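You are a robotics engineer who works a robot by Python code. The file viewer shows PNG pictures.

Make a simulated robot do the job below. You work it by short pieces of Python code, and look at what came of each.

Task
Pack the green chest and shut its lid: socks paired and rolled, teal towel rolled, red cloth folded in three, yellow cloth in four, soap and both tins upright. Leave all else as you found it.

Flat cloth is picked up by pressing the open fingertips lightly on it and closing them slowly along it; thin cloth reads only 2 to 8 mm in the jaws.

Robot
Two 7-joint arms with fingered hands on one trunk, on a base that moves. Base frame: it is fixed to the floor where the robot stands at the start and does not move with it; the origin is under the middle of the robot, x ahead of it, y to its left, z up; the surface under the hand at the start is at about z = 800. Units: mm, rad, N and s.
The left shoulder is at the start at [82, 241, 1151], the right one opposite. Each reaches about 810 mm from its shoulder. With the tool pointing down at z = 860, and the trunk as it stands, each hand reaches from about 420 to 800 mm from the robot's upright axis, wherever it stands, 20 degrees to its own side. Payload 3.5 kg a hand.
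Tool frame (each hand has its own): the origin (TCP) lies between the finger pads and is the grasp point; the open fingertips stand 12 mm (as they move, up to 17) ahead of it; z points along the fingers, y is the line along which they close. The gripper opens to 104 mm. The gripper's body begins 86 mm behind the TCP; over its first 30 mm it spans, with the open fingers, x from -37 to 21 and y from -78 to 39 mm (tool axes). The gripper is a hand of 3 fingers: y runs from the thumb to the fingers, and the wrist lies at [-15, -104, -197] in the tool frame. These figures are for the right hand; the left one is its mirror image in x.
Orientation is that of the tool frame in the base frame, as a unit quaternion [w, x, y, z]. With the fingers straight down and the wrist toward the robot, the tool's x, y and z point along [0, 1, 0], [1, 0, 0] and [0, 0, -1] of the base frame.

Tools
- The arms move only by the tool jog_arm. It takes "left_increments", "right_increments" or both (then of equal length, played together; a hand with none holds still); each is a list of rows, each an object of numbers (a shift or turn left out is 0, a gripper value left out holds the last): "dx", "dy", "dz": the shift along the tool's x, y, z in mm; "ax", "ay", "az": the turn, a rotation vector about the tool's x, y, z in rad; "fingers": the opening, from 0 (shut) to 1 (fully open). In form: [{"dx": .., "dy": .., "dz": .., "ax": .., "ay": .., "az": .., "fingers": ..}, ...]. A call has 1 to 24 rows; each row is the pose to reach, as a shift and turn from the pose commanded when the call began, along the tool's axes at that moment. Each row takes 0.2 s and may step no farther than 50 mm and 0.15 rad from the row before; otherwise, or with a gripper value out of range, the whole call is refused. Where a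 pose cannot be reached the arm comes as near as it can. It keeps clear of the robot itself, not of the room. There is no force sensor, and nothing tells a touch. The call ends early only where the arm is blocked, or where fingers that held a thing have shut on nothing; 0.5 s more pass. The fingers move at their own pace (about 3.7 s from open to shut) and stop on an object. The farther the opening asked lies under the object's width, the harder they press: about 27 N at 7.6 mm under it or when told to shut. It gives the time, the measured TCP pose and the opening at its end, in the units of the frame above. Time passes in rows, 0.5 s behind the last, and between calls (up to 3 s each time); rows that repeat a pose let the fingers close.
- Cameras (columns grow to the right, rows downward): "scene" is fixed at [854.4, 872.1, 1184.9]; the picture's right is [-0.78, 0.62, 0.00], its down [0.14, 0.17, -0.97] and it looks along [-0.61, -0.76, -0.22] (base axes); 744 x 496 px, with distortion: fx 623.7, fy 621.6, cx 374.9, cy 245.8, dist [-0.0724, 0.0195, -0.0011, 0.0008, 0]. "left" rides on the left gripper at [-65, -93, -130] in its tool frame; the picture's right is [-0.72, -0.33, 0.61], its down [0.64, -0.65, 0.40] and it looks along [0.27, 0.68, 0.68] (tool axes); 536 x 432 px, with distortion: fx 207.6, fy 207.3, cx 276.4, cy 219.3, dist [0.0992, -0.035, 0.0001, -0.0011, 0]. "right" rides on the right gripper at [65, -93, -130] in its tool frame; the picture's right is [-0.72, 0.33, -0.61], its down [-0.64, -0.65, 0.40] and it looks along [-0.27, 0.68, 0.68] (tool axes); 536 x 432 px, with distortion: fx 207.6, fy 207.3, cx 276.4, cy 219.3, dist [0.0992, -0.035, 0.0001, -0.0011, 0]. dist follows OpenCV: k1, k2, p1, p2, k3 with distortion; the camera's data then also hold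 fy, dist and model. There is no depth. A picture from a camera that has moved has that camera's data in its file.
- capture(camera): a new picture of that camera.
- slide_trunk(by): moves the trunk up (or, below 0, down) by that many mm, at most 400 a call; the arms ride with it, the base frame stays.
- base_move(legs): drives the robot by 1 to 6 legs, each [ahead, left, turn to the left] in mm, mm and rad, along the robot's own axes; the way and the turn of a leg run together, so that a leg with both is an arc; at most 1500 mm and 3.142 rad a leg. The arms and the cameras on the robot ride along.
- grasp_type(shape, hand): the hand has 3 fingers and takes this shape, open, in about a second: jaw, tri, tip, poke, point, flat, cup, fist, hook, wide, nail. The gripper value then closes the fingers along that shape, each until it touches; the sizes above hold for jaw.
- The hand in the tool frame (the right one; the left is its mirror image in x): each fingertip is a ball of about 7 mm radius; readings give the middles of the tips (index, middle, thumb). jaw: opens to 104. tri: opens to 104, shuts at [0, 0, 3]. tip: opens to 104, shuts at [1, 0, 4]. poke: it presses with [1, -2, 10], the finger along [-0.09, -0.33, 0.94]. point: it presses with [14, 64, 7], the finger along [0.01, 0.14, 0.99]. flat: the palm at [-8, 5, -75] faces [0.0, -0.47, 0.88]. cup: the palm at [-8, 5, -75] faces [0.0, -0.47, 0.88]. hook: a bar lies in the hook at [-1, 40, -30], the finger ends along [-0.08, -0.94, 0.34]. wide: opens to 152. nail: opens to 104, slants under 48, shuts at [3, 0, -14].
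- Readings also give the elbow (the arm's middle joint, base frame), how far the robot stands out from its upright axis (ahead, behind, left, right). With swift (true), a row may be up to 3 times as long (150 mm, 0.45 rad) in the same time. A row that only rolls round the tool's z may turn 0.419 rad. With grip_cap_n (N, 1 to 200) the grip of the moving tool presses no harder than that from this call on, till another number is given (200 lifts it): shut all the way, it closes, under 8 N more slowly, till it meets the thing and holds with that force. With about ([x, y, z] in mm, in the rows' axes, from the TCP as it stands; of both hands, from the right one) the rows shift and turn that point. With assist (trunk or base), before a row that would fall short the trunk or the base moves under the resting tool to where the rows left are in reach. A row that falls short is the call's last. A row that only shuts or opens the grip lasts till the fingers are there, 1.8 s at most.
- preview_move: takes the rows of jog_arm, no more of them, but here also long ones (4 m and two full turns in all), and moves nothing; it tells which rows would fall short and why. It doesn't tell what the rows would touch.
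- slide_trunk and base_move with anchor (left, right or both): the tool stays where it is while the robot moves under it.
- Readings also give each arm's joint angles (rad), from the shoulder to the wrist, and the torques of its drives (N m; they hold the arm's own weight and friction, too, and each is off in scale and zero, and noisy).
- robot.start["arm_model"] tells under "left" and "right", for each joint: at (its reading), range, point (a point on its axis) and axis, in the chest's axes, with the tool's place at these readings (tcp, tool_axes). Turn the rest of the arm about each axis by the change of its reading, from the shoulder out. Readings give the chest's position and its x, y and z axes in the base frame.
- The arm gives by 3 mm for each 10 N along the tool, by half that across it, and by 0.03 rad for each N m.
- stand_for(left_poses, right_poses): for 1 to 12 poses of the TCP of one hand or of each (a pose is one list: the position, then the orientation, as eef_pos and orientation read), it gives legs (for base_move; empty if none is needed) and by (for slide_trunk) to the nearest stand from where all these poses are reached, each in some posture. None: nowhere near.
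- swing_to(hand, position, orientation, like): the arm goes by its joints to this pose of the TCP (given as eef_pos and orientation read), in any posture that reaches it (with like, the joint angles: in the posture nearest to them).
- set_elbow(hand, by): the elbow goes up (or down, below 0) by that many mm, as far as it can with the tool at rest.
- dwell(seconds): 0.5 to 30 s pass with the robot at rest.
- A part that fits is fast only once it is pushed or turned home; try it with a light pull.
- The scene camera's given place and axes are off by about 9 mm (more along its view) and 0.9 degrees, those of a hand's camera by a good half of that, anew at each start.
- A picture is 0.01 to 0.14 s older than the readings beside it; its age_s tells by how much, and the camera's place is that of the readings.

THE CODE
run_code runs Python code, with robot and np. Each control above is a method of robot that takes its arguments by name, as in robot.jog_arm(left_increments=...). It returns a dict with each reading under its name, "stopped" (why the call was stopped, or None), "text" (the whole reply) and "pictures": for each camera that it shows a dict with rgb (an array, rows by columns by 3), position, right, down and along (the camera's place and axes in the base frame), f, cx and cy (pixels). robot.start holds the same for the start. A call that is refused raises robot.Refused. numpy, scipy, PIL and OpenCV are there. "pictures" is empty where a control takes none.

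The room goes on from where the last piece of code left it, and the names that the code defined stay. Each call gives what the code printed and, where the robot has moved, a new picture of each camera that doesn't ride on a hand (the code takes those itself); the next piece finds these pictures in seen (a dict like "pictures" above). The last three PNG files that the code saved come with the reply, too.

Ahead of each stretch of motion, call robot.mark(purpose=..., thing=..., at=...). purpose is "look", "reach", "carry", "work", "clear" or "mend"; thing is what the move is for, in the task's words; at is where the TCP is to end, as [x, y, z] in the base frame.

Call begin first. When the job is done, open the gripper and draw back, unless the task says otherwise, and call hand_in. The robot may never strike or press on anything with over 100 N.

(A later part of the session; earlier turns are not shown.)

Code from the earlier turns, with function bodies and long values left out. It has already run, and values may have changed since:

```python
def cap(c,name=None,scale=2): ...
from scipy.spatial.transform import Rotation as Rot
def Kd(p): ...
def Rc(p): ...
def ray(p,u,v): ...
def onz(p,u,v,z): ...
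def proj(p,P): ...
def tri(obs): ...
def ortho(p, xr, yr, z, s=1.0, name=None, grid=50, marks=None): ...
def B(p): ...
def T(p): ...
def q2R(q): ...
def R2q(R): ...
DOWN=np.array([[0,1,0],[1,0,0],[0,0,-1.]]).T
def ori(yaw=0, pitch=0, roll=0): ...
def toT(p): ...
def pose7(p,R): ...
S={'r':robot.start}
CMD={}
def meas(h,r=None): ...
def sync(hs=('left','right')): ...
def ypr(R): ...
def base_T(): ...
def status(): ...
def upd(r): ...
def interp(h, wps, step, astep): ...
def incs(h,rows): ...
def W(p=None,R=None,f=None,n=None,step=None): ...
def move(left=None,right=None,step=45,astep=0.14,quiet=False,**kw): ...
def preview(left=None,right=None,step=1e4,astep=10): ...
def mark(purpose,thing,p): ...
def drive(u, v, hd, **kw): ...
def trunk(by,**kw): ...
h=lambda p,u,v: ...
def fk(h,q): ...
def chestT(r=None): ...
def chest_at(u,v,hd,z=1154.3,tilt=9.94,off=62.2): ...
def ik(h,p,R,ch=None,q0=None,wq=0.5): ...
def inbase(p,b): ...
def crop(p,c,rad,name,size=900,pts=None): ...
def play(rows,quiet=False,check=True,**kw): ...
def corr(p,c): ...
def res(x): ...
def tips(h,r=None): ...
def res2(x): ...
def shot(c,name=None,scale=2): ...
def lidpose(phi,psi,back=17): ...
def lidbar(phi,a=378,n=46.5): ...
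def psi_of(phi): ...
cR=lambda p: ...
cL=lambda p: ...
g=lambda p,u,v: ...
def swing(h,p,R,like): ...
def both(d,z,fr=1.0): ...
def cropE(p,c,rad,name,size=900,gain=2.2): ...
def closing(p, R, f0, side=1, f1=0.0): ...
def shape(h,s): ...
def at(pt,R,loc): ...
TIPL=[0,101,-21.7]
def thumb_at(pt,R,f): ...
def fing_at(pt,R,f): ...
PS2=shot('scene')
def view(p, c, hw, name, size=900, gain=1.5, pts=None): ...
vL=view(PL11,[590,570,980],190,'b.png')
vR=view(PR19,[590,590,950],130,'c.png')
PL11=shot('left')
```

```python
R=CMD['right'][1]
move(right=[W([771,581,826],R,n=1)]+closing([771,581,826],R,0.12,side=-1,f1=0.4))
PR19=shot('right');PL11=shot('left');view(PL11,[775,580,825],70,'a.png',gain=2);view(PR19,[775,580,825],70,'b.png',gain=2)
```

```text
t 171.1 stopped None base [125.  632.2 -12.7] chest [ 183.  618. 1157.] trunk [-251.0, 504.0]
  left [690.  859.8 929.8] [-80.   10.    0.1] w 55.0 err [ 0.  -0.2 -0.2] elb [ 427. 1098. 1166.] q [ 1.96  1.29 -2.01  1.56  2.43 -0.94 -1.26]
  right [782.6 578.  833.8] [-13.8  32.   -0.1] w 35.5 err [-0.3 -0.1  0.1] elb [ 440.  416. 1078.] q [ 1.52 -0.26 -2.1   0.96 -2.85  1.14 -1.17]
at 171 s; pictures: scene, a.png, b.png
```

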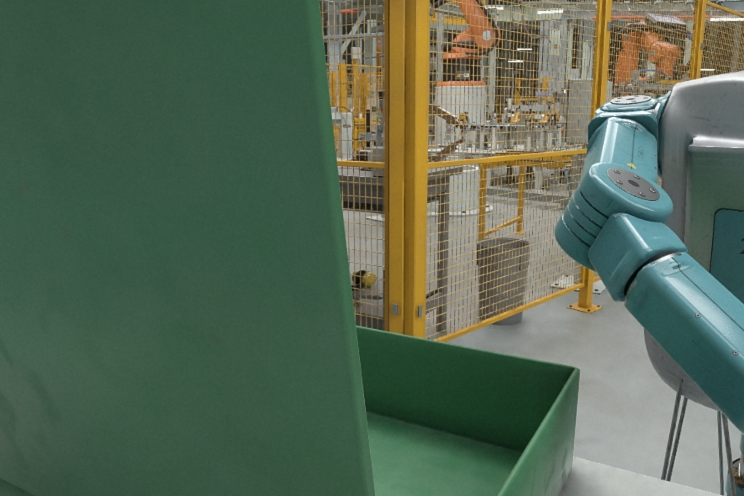

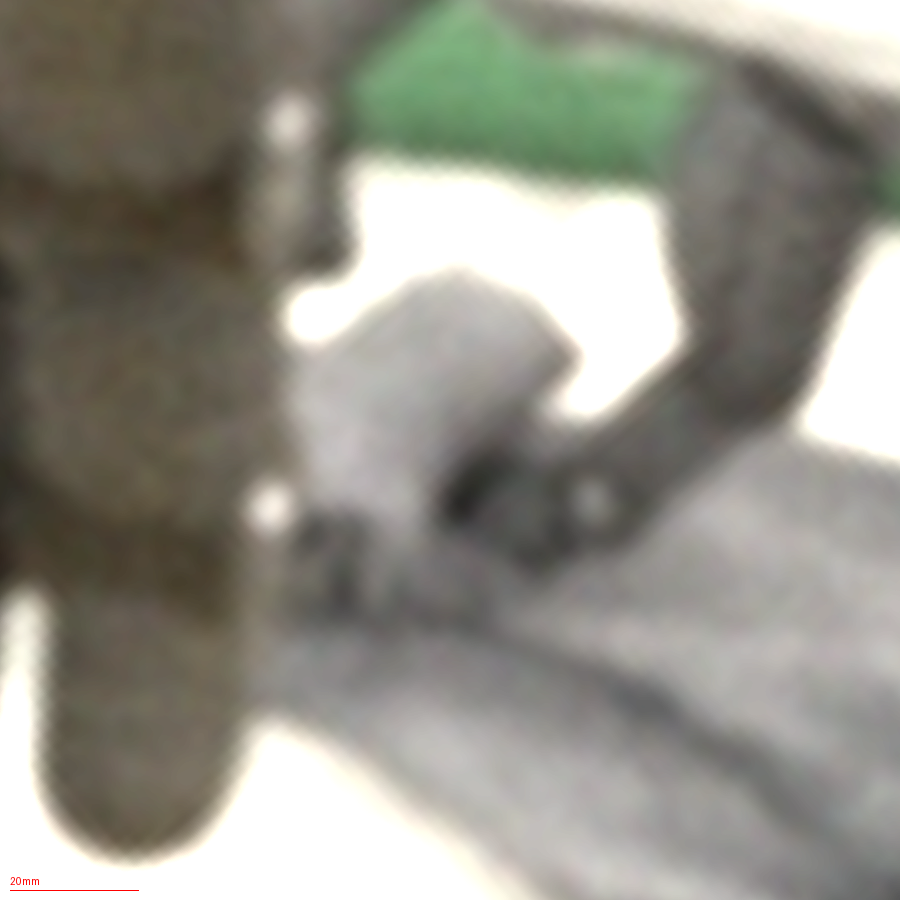

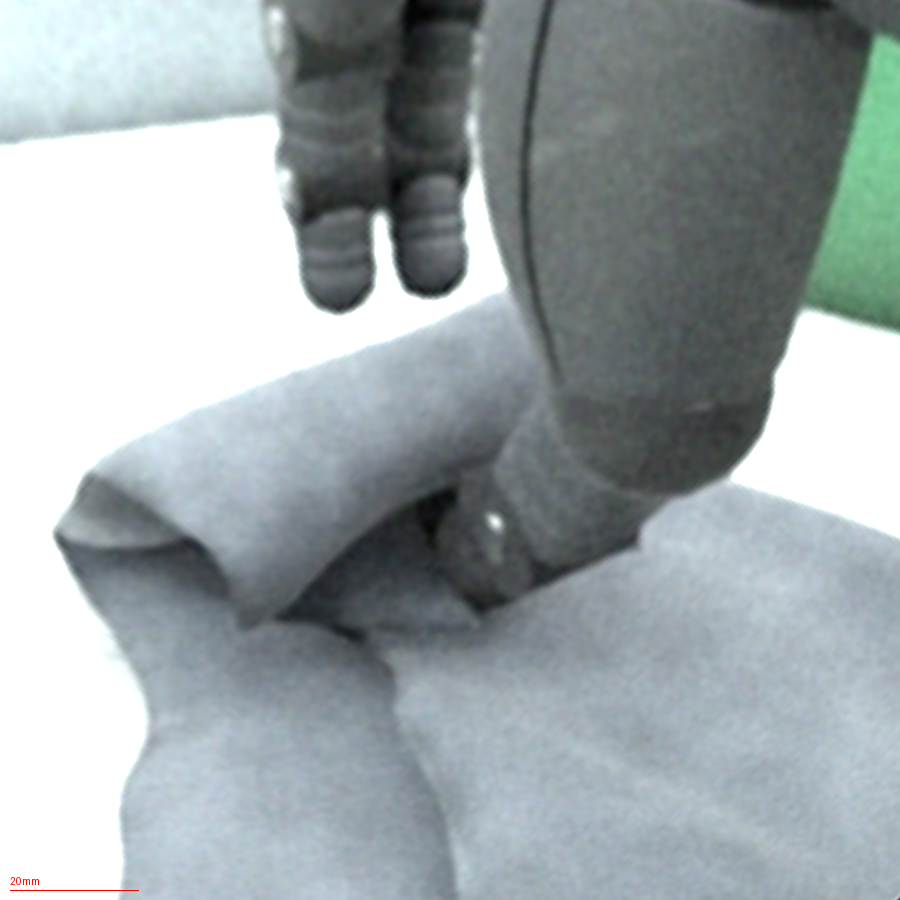

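```python
p=CMD['right'][0]
move(right=[W(p+[-12,3,4],R,n=1),W(p+[-30,8,45],ori(-18,24),n=2),W([735,592,885],ori(-22,18),n=1)],quiet=True)
shape('right','flat')
PR19=shot('right');PL11=shot('left');v1=view(PL11,[775,580,820],80,'a.png',gain=2);v2=view(PR19,[775,580,820],80,'b.png',gain=2)
ortho(PR19,(640,860),(480,720),820,4,'c.png',20);
```

```text
flat 95.9 [[12.2, 94.1, -21.7], [-11.4, 99.4, -13.0], [46.7, 53.5, -46.3]] None
at 174 s; pictures: scene, a.png, b.png, c.png
```

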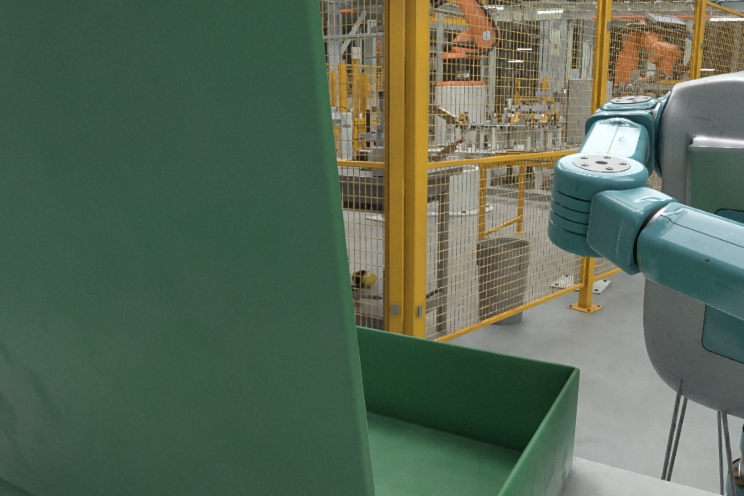

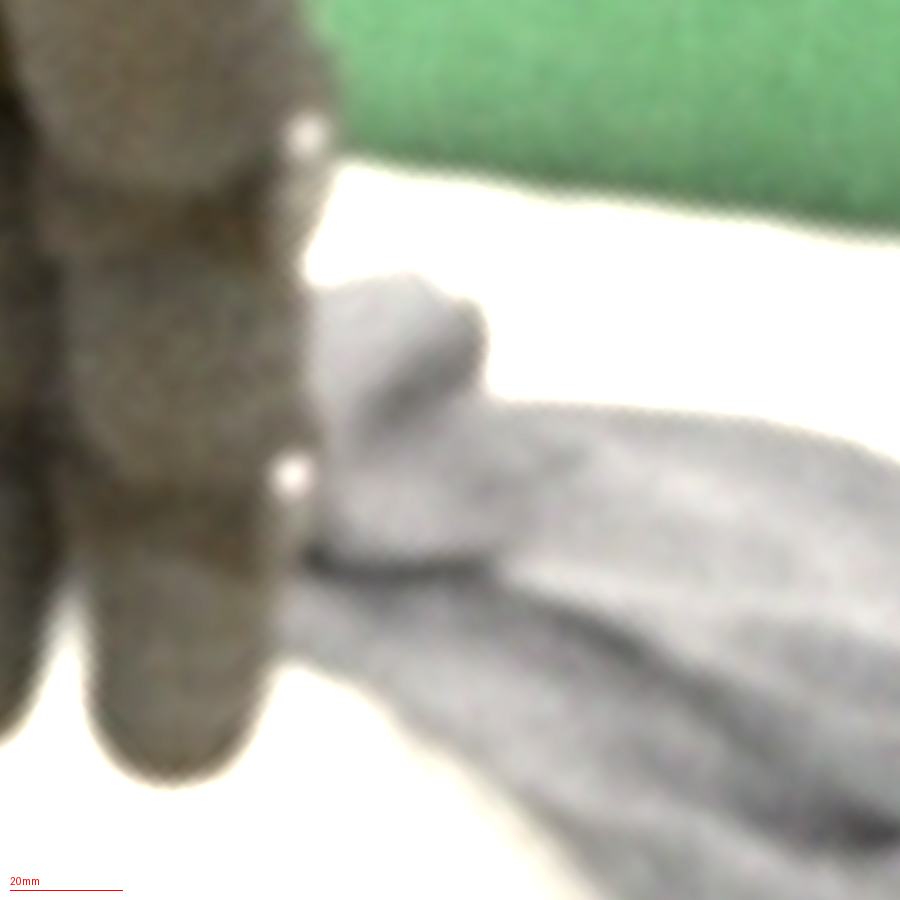

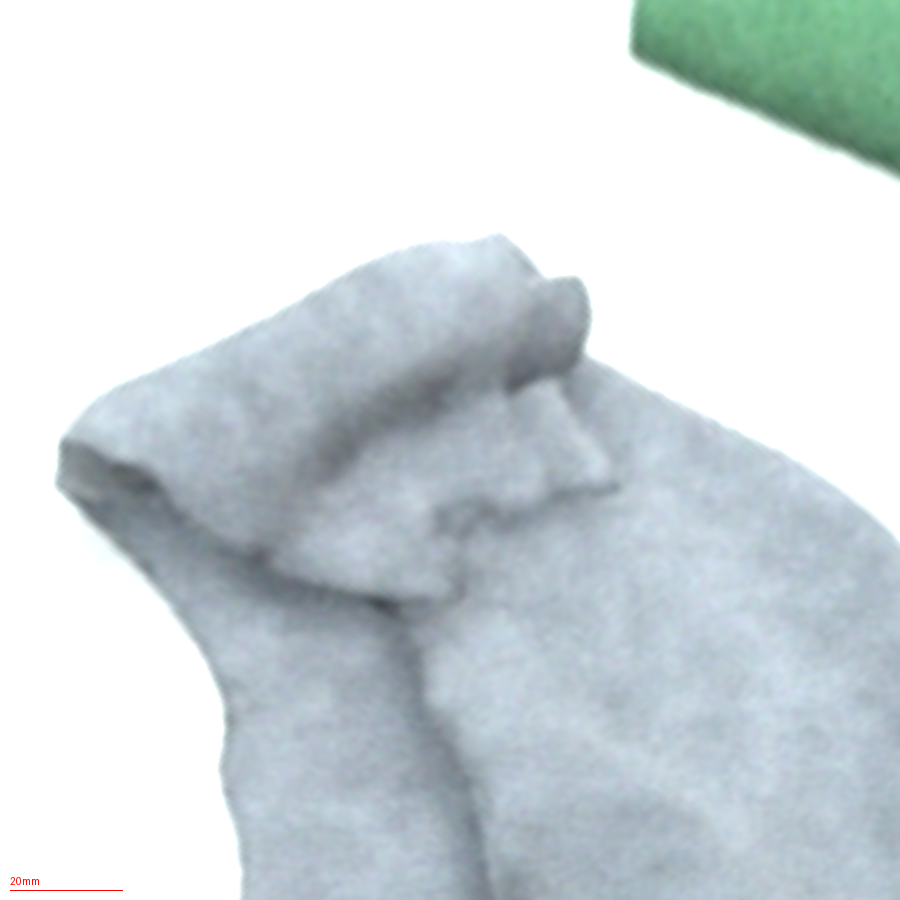

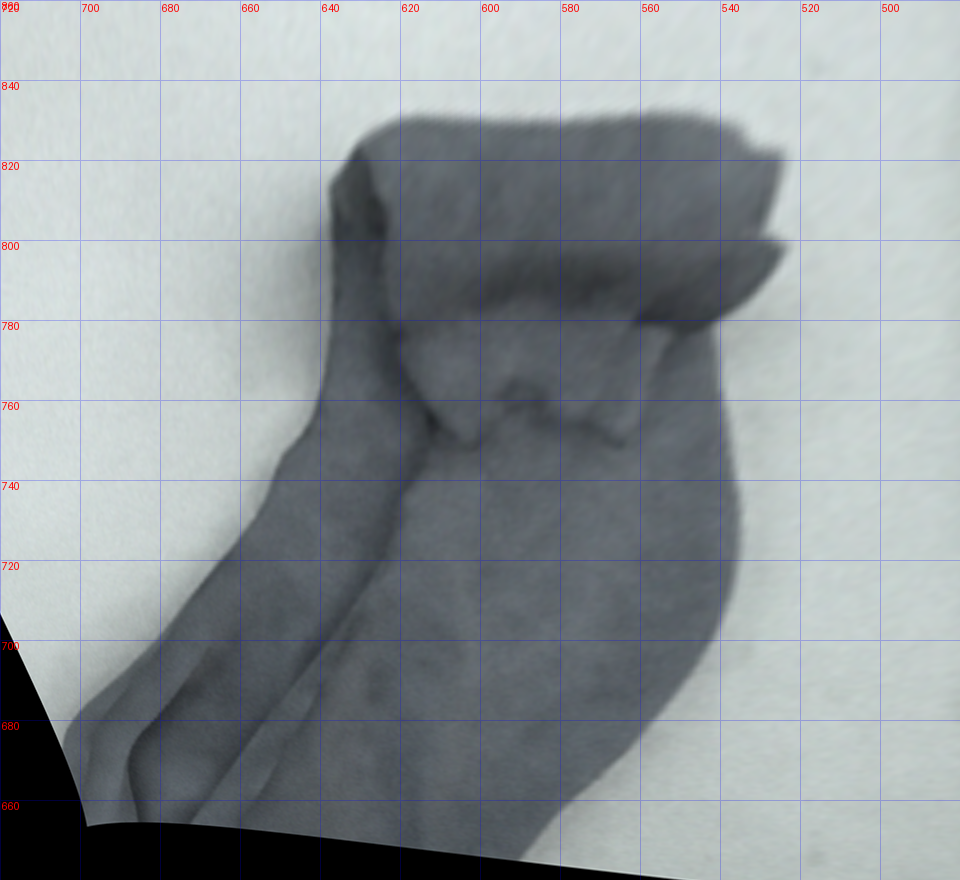

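```python
Rf=ori(-8,21)
mark('work','socks',[690,590,780])
move(right=[W(at([855,572,870],Rf,TIPL),Rf),W(at([858,570,835],Rf,TIPL),Rf,n=1),W(at([858,570,818],Rf,TIPL),Rf,n=1),W(at([780,581,826],Rf,TIPL),Rf,n=7)],
     left=[W([740,860,930],ori(-80,10),n=4)])
PR19=shot('right');PL11=shot('left');v1=view(PL11,[775,580,820],80,'a.png',gain=2);v2=view(PR19,[775,580,820],80,'b.png',gain=2)
```

```text
t 176.5 stopped None base [125.  632.2 -12.7] chest [ 183.  618. 1157.] trunk [-251.0, 504.0]
  left [740.1 859.9 929.8] [-80.   10.    0.1] w 55.0 err [ 0.1 -0.1 -0.2] elb [ 467. 1066. 1166.] q [ 1.89  1.12 -1.97  1.28  2.54 -1.03 -1.37]
  right [694.1 592.4 770.1] [-7.7 21.1 -0.1] w 0.0 err [-0.2 -0.6  0.6] elb [ 436.  376. 1057.] q [ 1.46 -0.12 -2.07  1.3  -2.86  1.21 -1.18]
at 177 s; pictures: scene, a.png, b.png
```

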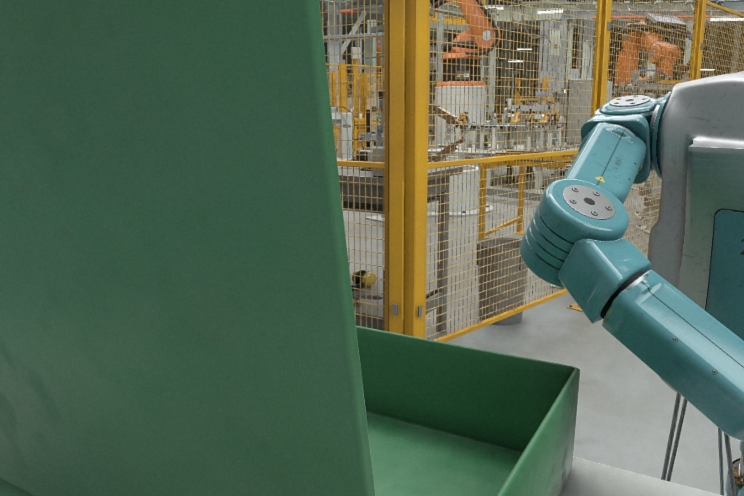

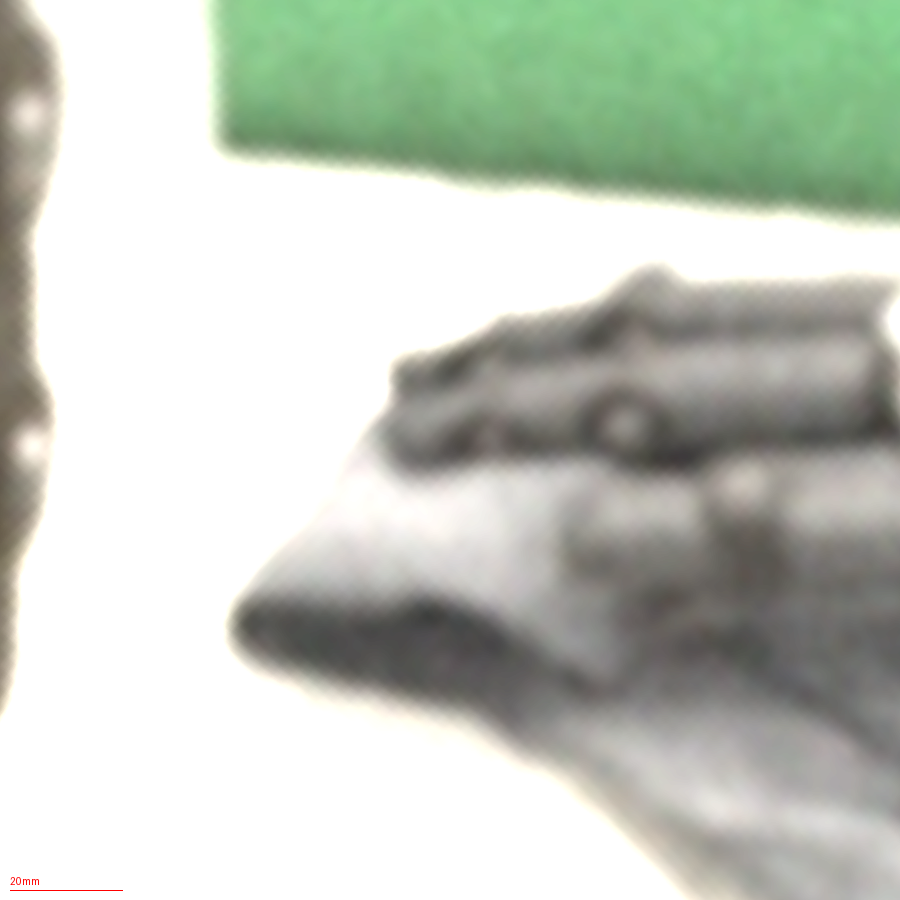

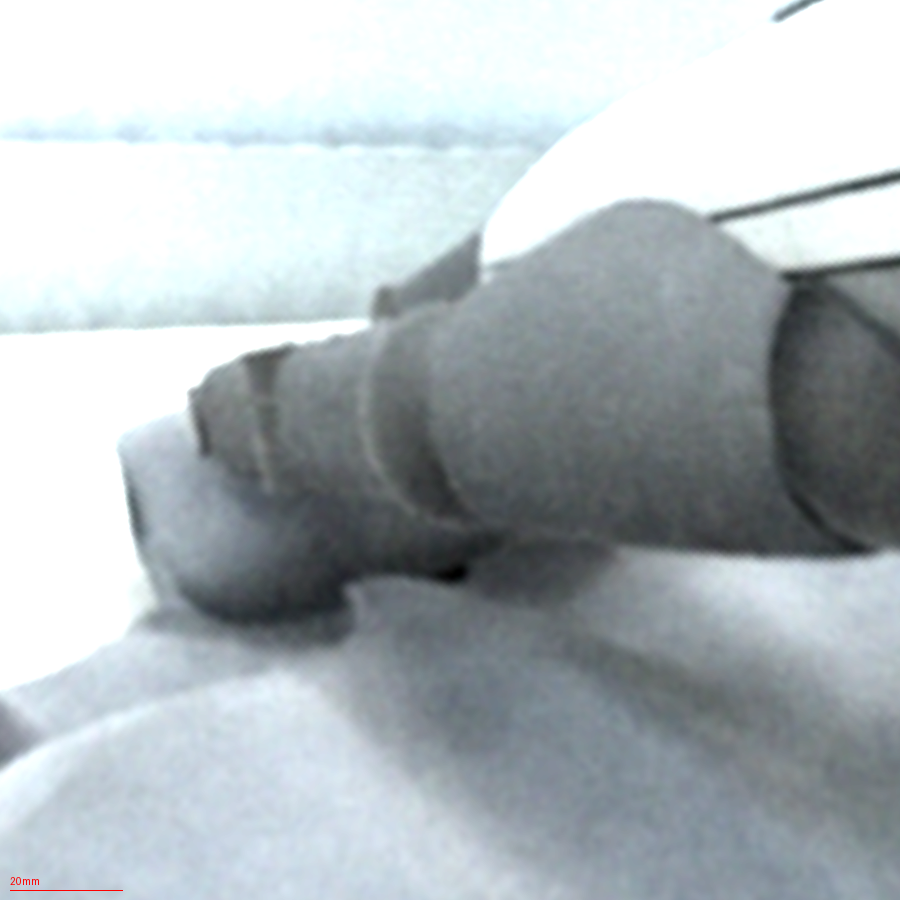

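```python
def orif(yaw,pitch,lean=0):
    # flat hand: lean about the horizontal heading (lean>0 lifts the left side)
    return Rot.from_euler('z',yaw,degrees=True).as_matrix()@Rot.from_euler('x',lean,degrees=True).as_matrix()@Rot.from_euler('y',-pitch,degrees=True).as_matrix()@DOWN
Rf=orif(-14,22,6)
move(right=[W(at([782,581,845],Rf,TIPL),Rf,n=1),W(at([826,570,845],Rf,TIPL),Rf,n=2)],quiet=True)
PL11=shot('left');v1=view(PL11,[765,585,820],80,'a.png',gain=2)
move(right=[W(at([828,570,813.5],Rf,TIPL),Rf,n=2),W(at([790,580,817],Rf,TIPL),Rf,n=3),W(at([745,592,822],Rf,TIPL),Rf,n=4)])
PR19=shot('right');PL11=shot('left');v1=view(PL11,[745,590,820],80,'b.png',gain=2);v2=view(PR19,[745,590,820],80,'c.png',gain=2)
```

```text
t 180.0 stopped None base [125.  632.2 -12.7] chest [ 184.  618. 1157.] trunk [-251.0, 504.0]
  left [740.3 859.8 929.7] [-80.  10.  -0.] w 55.0 err [ 0.3 -0.2 -0.3] elb [ 467. 1066. 1166.] q [ 1.89  1.12 -1.97  1.28  2.54 -1.03 -1.37]
  right [663.5 617.5 764.7] [-16.4  22.    6.7] w 0.0 err [-0.  -1.1  0.3] elb [ 432.  395. 1048.] q [ 1.42 -0.18 -2.1   1.34 -2.88  1.36 -0.97]
at 180 s; pictures: scene, a.png, b.png, c.png
```

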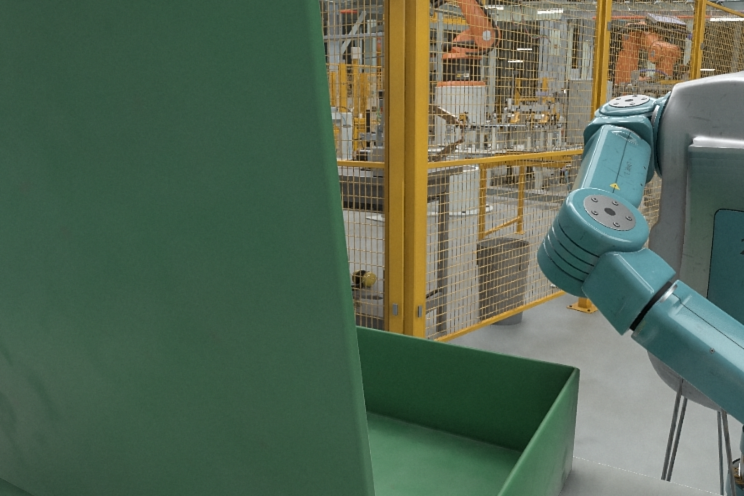

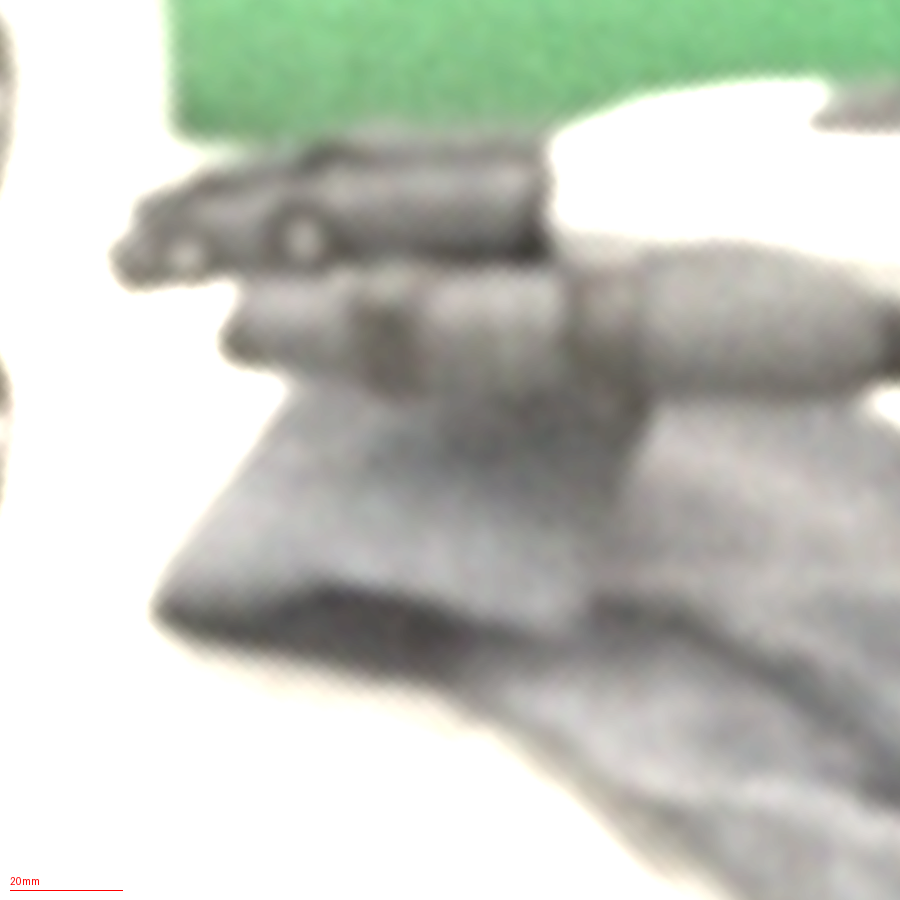

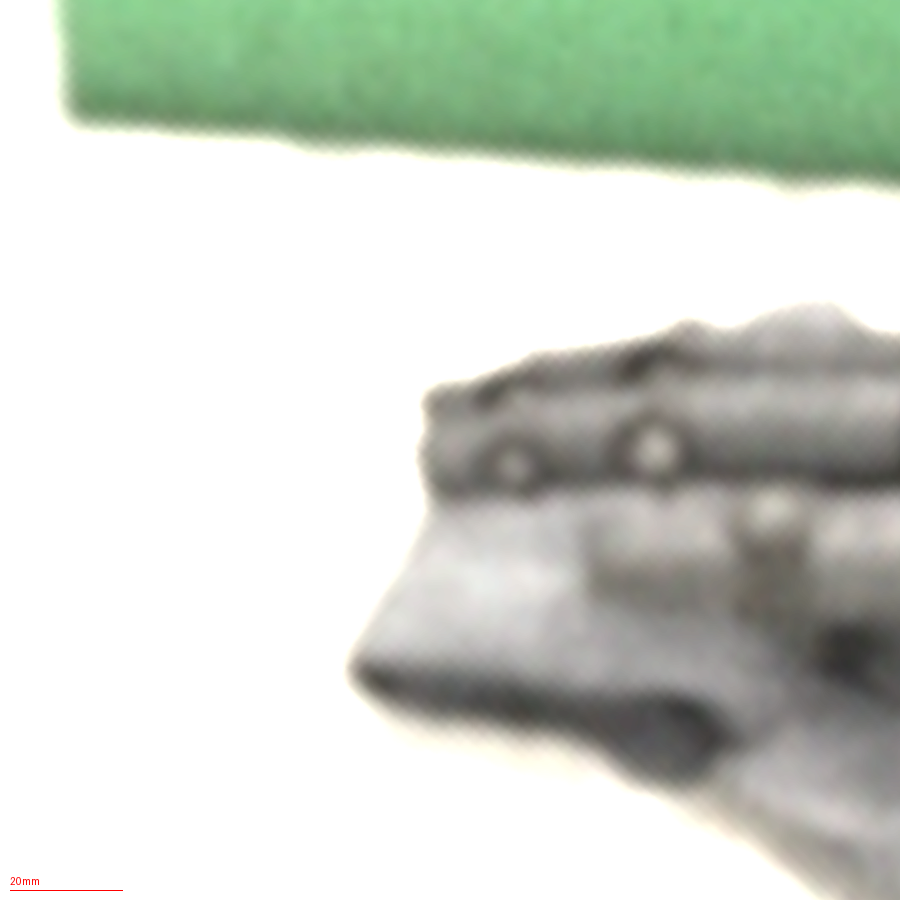

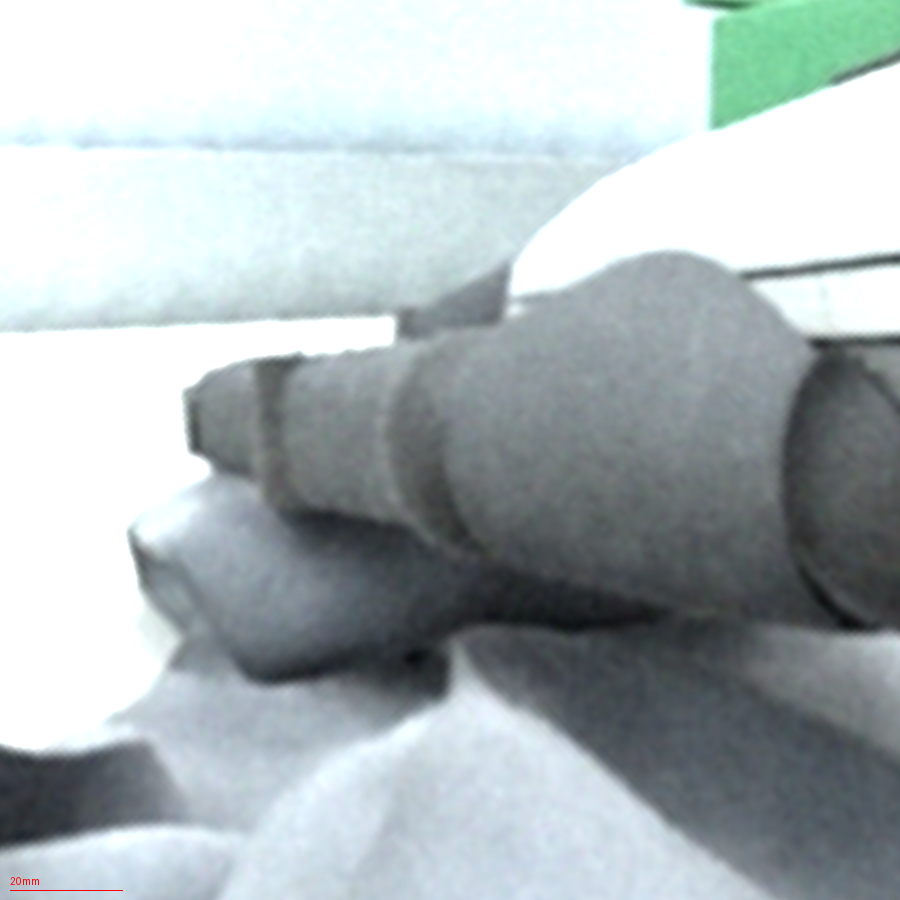

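```python
Rf=orif(-26,22,6)
move(right=[W(at([747,592,850],orif(-16,22,6),TIPL),orif(-16,22,6),n=1),W(at([785,572,852],Rf,TIPL),Rf,n=2)],quiet=True)
PL11=shot('left');PR19=shot('right');v1=view(PL11,[690,620,815],130,'a.png',gain=1.8);ortho(PL11,(520,820),(480,760),812,3,'b.png',20);view(PR19,[720,600,815],70,'c.png',gain=2)
```

```text
at 181 s; pictures: scene, a.png, b.png, c.png
```

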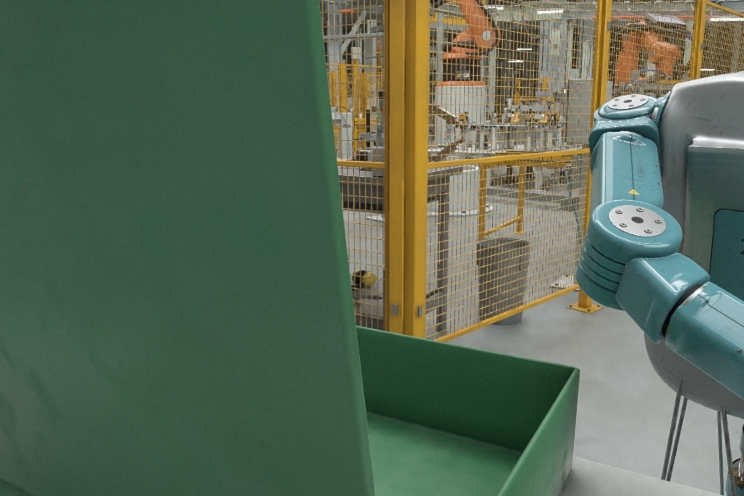

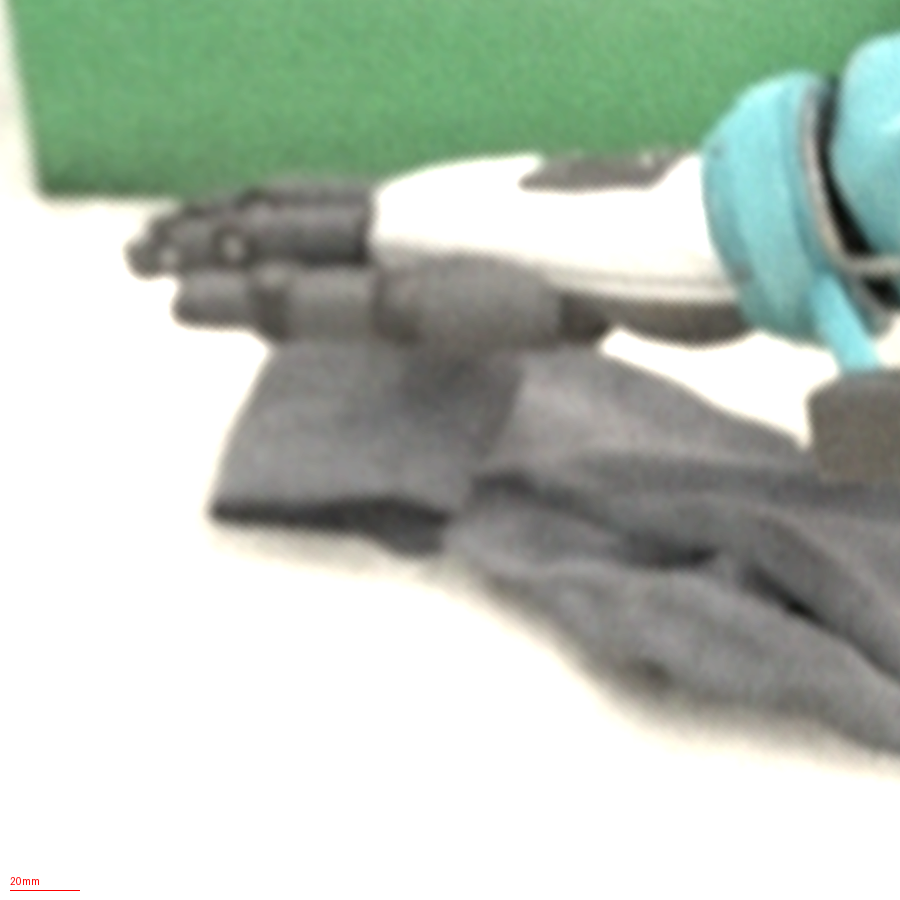

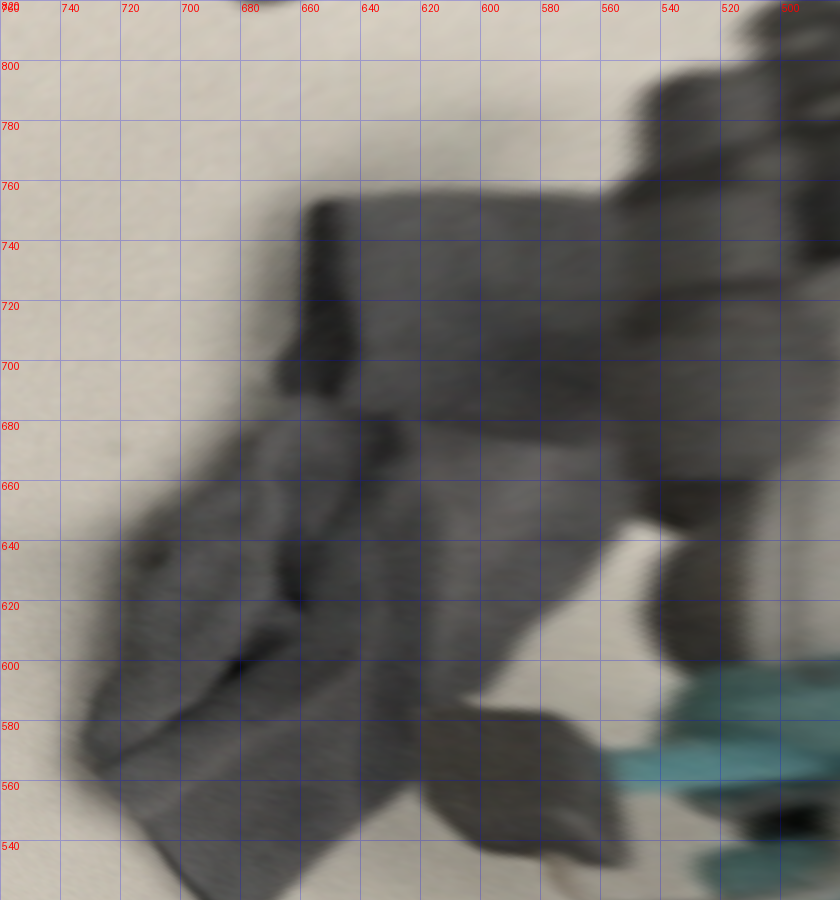

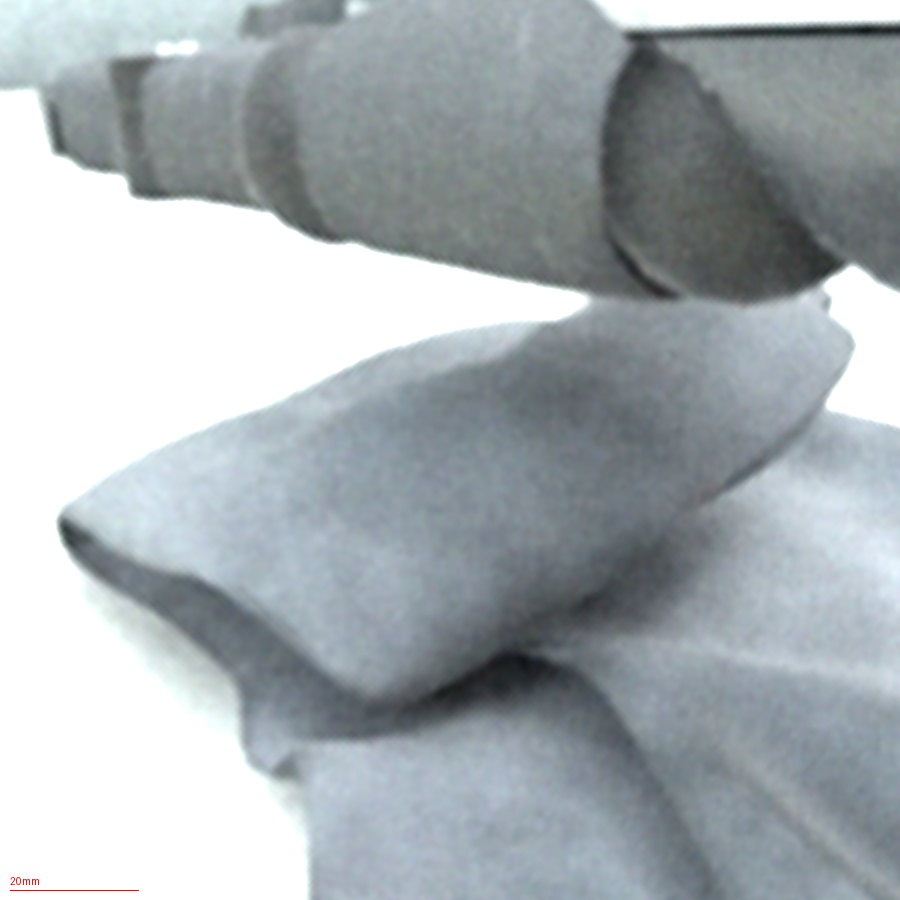

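```python
Rf=orif(-30,27,5)
a=np.array([772,566.]);d=np.array([-0.85,0.527])
move(right=[W(at([*a,842],Rf,TIPL),Rf,n=1),W(at([*a,824.5],Rf,TIPL),Rf,n=1),W(at([*(a+d*110),827],Rf,TIPL),Rf,n=9),W(at([*(a+d*108),852],Rf,TIPL),Rf,n=1)],
     left=[W([700,900,930],ori(-90,10),n=4)])
PL11=shot('left');PR19=shot('right');v1=view(PL11,[640,640,815],130,'a.png',gain=1.8);ortho(PL11,(480,780),(500,780),812,3,'b.png',20);view(PR19,[680,620,815],70,'c.png',gain=2)
```

```text
PREVIEW (N=12,k=1): right hand would fall short: row 5, 6, 7, 8, 9, 10, 11, 12 (row 5: joint 2, 5 at its end (1 is at the shoulder); short by 13.0 mm and 0.0 rad; no clear posture reaches the last pose from here; it does with the base 71.0 mm ahead and 71.0 to the left; it does with the tool turned by [0.052, 0.262, 0.017] rad about the base axes; with assist the robot looks for a place from which the rows are in reach)
left fingertips at the last pose, as now bent (base frame): [[360.0, 1049.0, 932.0], [376.0, 1054.0, 932.0], [342.0, 1117.0, 921.0]]
right fingertips at the last pose, as now bent (base frame): [[426.0, 829.0, 853.0], [432.0, 804.0, 852.0], [386.0, 864.0, 858.0]]
Traceback (most recent call last):
  File "code74", line 4, in <module>
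    move(right=[W(at([*a,842],Rf,TIPL),Rf,n=1),W(at([*a,824.5],Rf,TIPL),Rf,n=1),W(at([*(a+d*110),827],Rf,TIPL),Rf,n=9),W(at([*(a+d*108),852],Rf,TIPL),Rf,n=1)],
    ~~~~^^^^^^^^^^^^^^^^^^^^^^^^^^^^^^^^^^^^^^^^^^^^^^^^^^^^^^^^^^^^^^^^^^^^^^^^^^^^^^^^^^^^^^^^^^^^^^^^^^^^^^^^^^^^^^^^^^^^^^^^^^^^^^^^^^^^^^^^^^^^^^^^^^^^^^^
  File "code4", line 69, in move
    return play(rows,quiet,**kw)
  File "code17", line 12, in play
    print('PREVIEW (N=%d,k=%d):'%(N,k),t);raise RuntimeError('would fall short')
                                          ^^^^^^^^^^^^^^^^^^^^^^^^^^^^^^^^^^^^^^
RuntimeError: would fall short
at 181 s; pictures: scene
```

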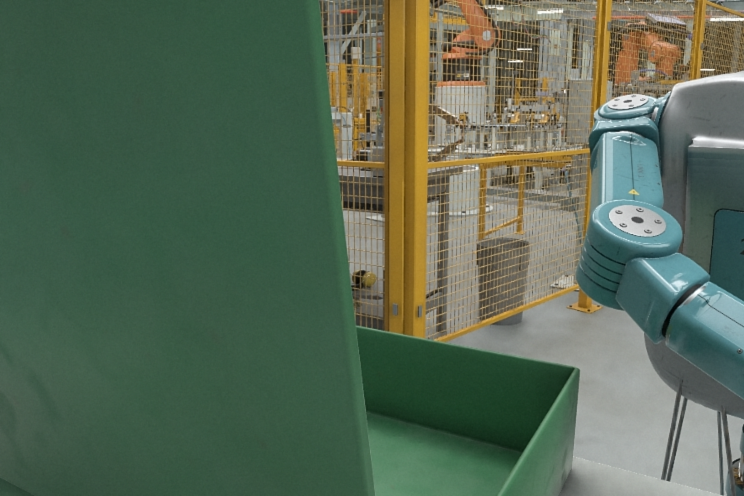

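```python
q0=np.array(S['r']['right_joint angles'])
for st in[(100,780,0),(100,820,-5),(80,850,0)]:
    ch=chest_at(*st,z=1156,tilt=9.7,off=60.5);q=q0;print(st)
    for tip,yaw in[([772,566,825],-30),([678,624,827],-30),([600,680,830],-33),([540,715,835],-33)]:
        R=orif(yaw,27,5);q,e,pts=ik('right',at(tip,R,TIPL),R,ch,q);print(round(e,1),q.round(2),pts[3].round())
```

```text
(100, 780, 0)
0.0 [ 1.51  0.28 -2.2   1.5  -2.84  1.48 -0.74] [ 465.  479. 1069.]
0.0 [ 1.45  0.17 -2.19  1.73 -2.82  1.82 -0.63] [ 464.  510. 1050.]
0.0 [ 1.49 -0.14 -2.3   1.74 -2.49  1.99 -0.34] [ 462.  603. 1060.]
3.5 [ 1.54 -0.38 -2.38  1.76 -2.21  1.99 -0.12] [ 444.  670. 1079.]
(100, 820, -5)
0.0 [ 1.55  0.24 -2.27  1.45 -2.84  1.37 -0.73] [ 443.  498. 1079.]
0.0 [ 1.51  0.17 -2.26  1.74 -2.83  1.73 -0.62] [ 444.  521. 1065.]
0.0 [ 1.45 -0.05 -2.27  1.79 -2.66  1.99 -0.45] [ 443.  587. 1049.]
0.0 [ 1.55 -0.36 -2.42  1.83 -2.29  1.99 -0.13] [ 436.  673. 1081.]
(80, 850, 0)
0.0 [ 1.61  0.38 -2.36  1.5  -2.84  1.32 -0.66] [ 443.  517. 1095.]
0.0 [ 1.57  0.31 -2.34  1.8  -2.83  1.68 -0.55] [ 446.  537. 1084.]
0.0 [ 1.46  0.14 -2.27  1.89 -2.72  1.99 -0.45] [ 445.  589. 1052.]
0.0 [ 1.58 -0.2  -2.45  1.94 -2.32  1.99 -0.07] [ 445.  686. 1085.]
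at 181 s; pictures: none, as the robot has not moved
```

```python
q=np.array(S['r']['left_joint angles'])
for tip,yaw in[([790,600,880],-60),([780,570,860],-45),([772,566,825],-30),([678,624,827],-30),([600,680,830],-33),([540,715,835],-33)]:
    R=orif(yaw,27,-5);q,e,pts=ik('left',at(tip,R,TIPL),R,None,q);print(round(e,1),q.round(2),pts[3].round(),pts[5].round())
```

```text
0.0 [ 1.32  0.88 -1.65  1.46  2.73 -0.19 -1.39] [ 495. 1012. 1063.] [676. 838. 941.]
0.0 [ 1.31  0.8  -1.77  1.69  2.84  0.37 -1.38] [ 503.  994. 1053.] [609. 770. 921.]
0.0 [ 1.17  0.66 -1.73  1.72  2.82  0.8  -1.33] [ 500.  960. 1011.] [555. 715. 886.]
0.0 [ 1.04  0.89 -1.79  2.09  2.62  0.98 -1.3 ] [ 459. 1024. 1012.] [461. 773. 888.]
0.0 [ 0.92  1.13 -1.89  2.28  2.34  0.97 -1.22] [ 411. 1080. 1034.] [391. 840. 891.]
0.0 [ 0.79  1.25 -1.98  2.38  2.1   1.05 -1.16] [ 378. 1105. 1049.] [331. 875. 896.]
at 181 s; pictures: none, as the robot has not moved
```

```python
Rf=orif(-30,27,-5)
a=np.array([776,570.]);d=np.array([-0.85,0.527])
mark('work','socks',at([*(a+d*110),827],Rf,TIPL))
move(right=[W([690,600,860],ori(-15,15),n=3),W([620,490,985],ori(35,0))],quiet=True)
shape('right','jaw');shape('left','flat')
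move(left=[W(at([790,640,900],orif(-55,22,-3),TIPL),orif(-55,22,-3)),W(at([*a,850],Rf,TIPL),Rf)])
PR19=shot('right');PL11=shot('left');ortho(PR19,(480,820),(480,780),812,3,'a.png',20);view(PL11,[700,610,815],80,'b.png',gain=2)
```

```text
jaw 98.3 [[5.9, 56.9, 2.5], [-10.6, 60.8, 4.1], [8.7, -51.6, 3.9]] None
flat 95.9 [[-10.8, 94.8, -23.6], [11.2, 101.1, -14.3], [-44.4, 54.0, -45.6]] None
t 187.7 stopped None base [125.  632.2 -12.7] chest [ 183.  618. 1156.] trunk [-251.0, 504.0]
  left [703.4 605.1 785.5] [-27.5  26.9  -5.6] w 95.9 err [-0.4 -0.   0.4] elb [ 541.  933. 1091.] q [ 1.57  0.58 -2.21  1.79  2.86  0.9  -0.96]
  right [619.5 490.1 985.8] [35.2  0.3  0.1] w 99.5 err [-0.5  0.1  0.8] elb [ 381.  188. 1185.] q [ 1.87  0.55 -1.63  1.84 -1.79  0.97 -2.59]
at 188 s; pictures: scene, a.png, b.png
```

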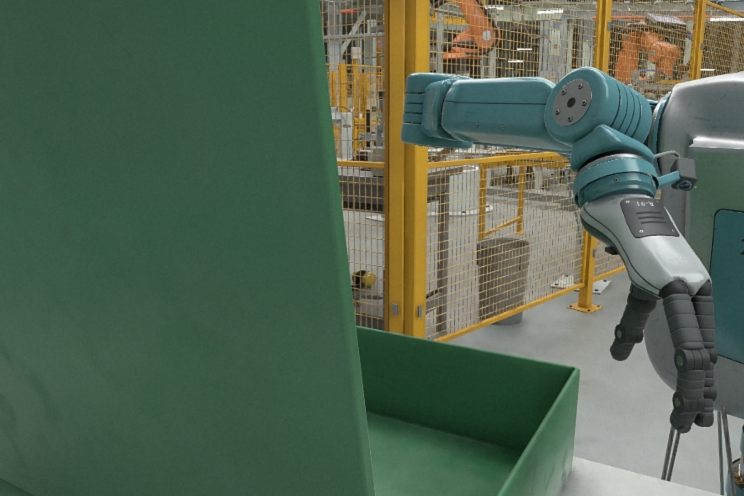

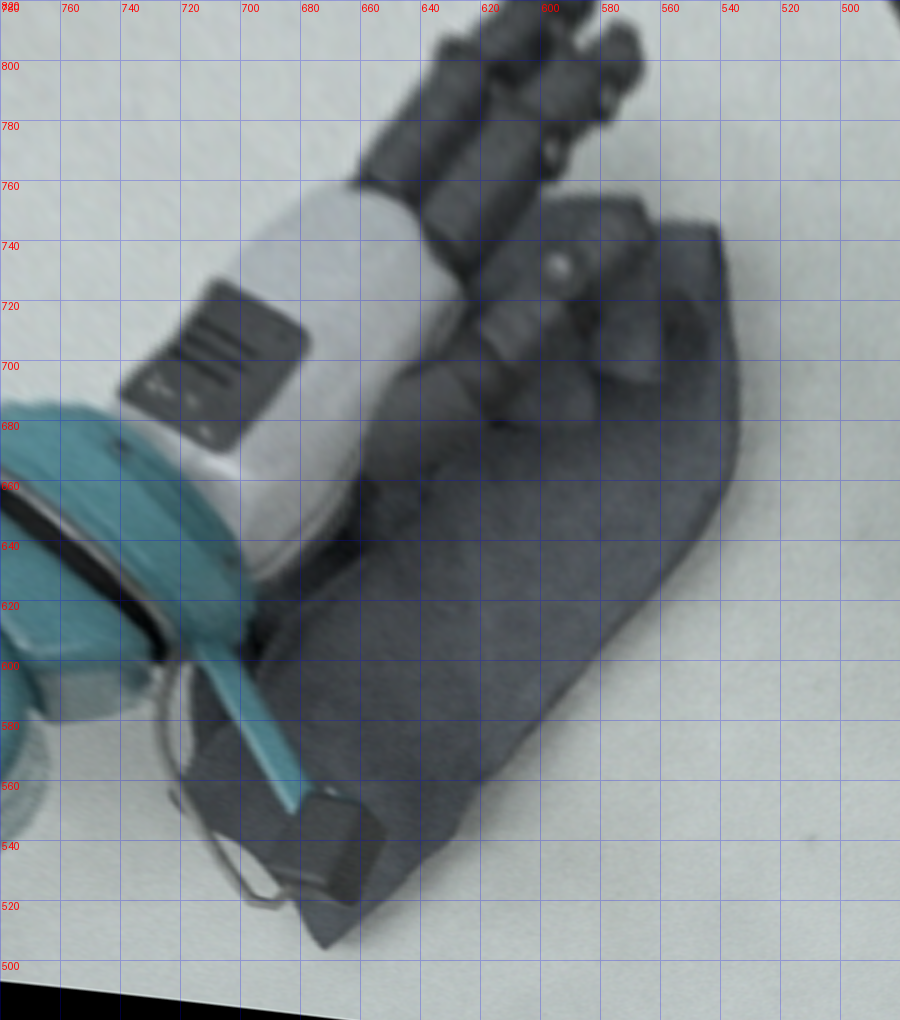

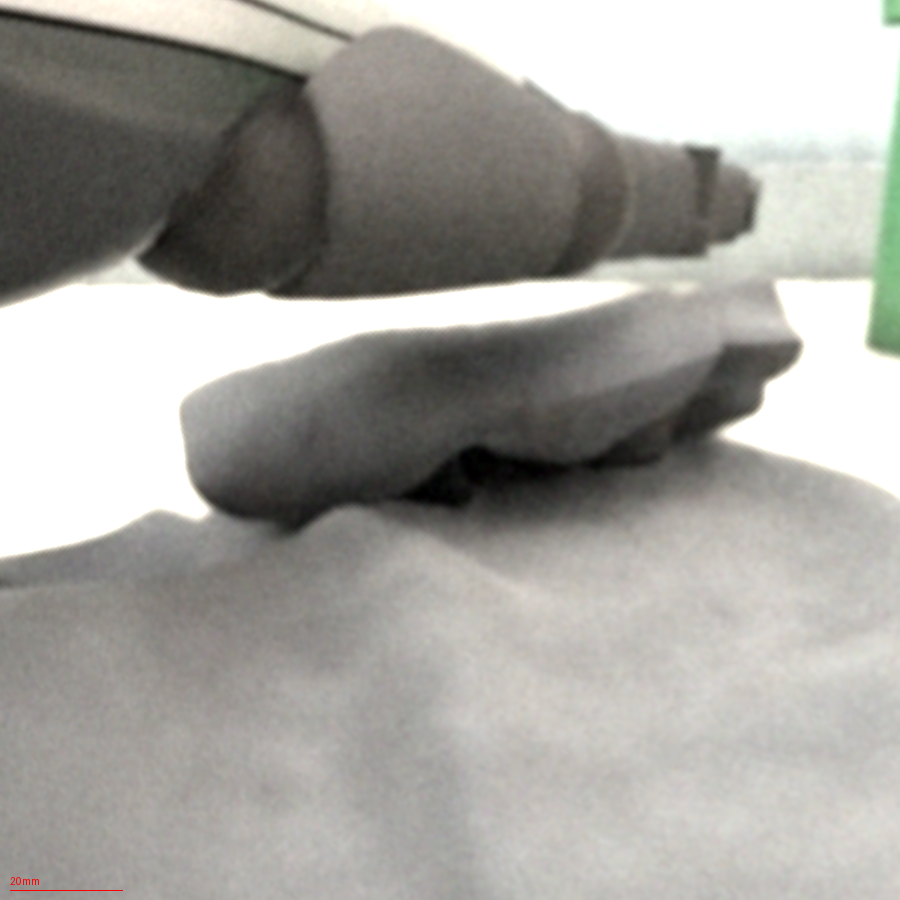

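```python
d=np.array([-0.82,0.572])
move(left=[W(at([*a,835],Rf,TIPL),Rf,n=1),W(at([*a,824],Rf,TIPL),Rf,n=1),W(at([*(a+d*110),826],Rf,TIPL),Rf,n=9),W(at([*(a+d*108),848],Rf,TIPL),Rf,n=1),W(at([*(a+d*55),860],Rf,TIPL),Rf,n=2)])
PR19=shot('right');PL11=shot('left');ortho(PR19,(460,800),(480,780),812,3,'a.png',20);view(PL11,[670,630,815],80,'b.png',gain=2)
```

```text
t 190.9 stopped None base [125.  632.2 -12.7] chest [ 184.  618. 1157.] trunk [-251.0, 504.0]
  left [658.5 635.8 795.2] [-27.5  26.6  -5.7] w 95.9 err [-0.1 -0.8  0.1] elb [ 516.  984. 1075.] q [ 1.46  0.77 -2.1   2.01  2.81  0.97 -1.12]
  right [619.7 489.9 985.5] [35.2  0.3  0.1] w 99.5 err [-0.3 -0.1  0.5] elb [ 381.  188. 1185.] q [ 1.87  0.55 -1.63  1.84 -1.79  0.97 -2.59]
at 191 s; pictures: scene, a.png, b.png
```

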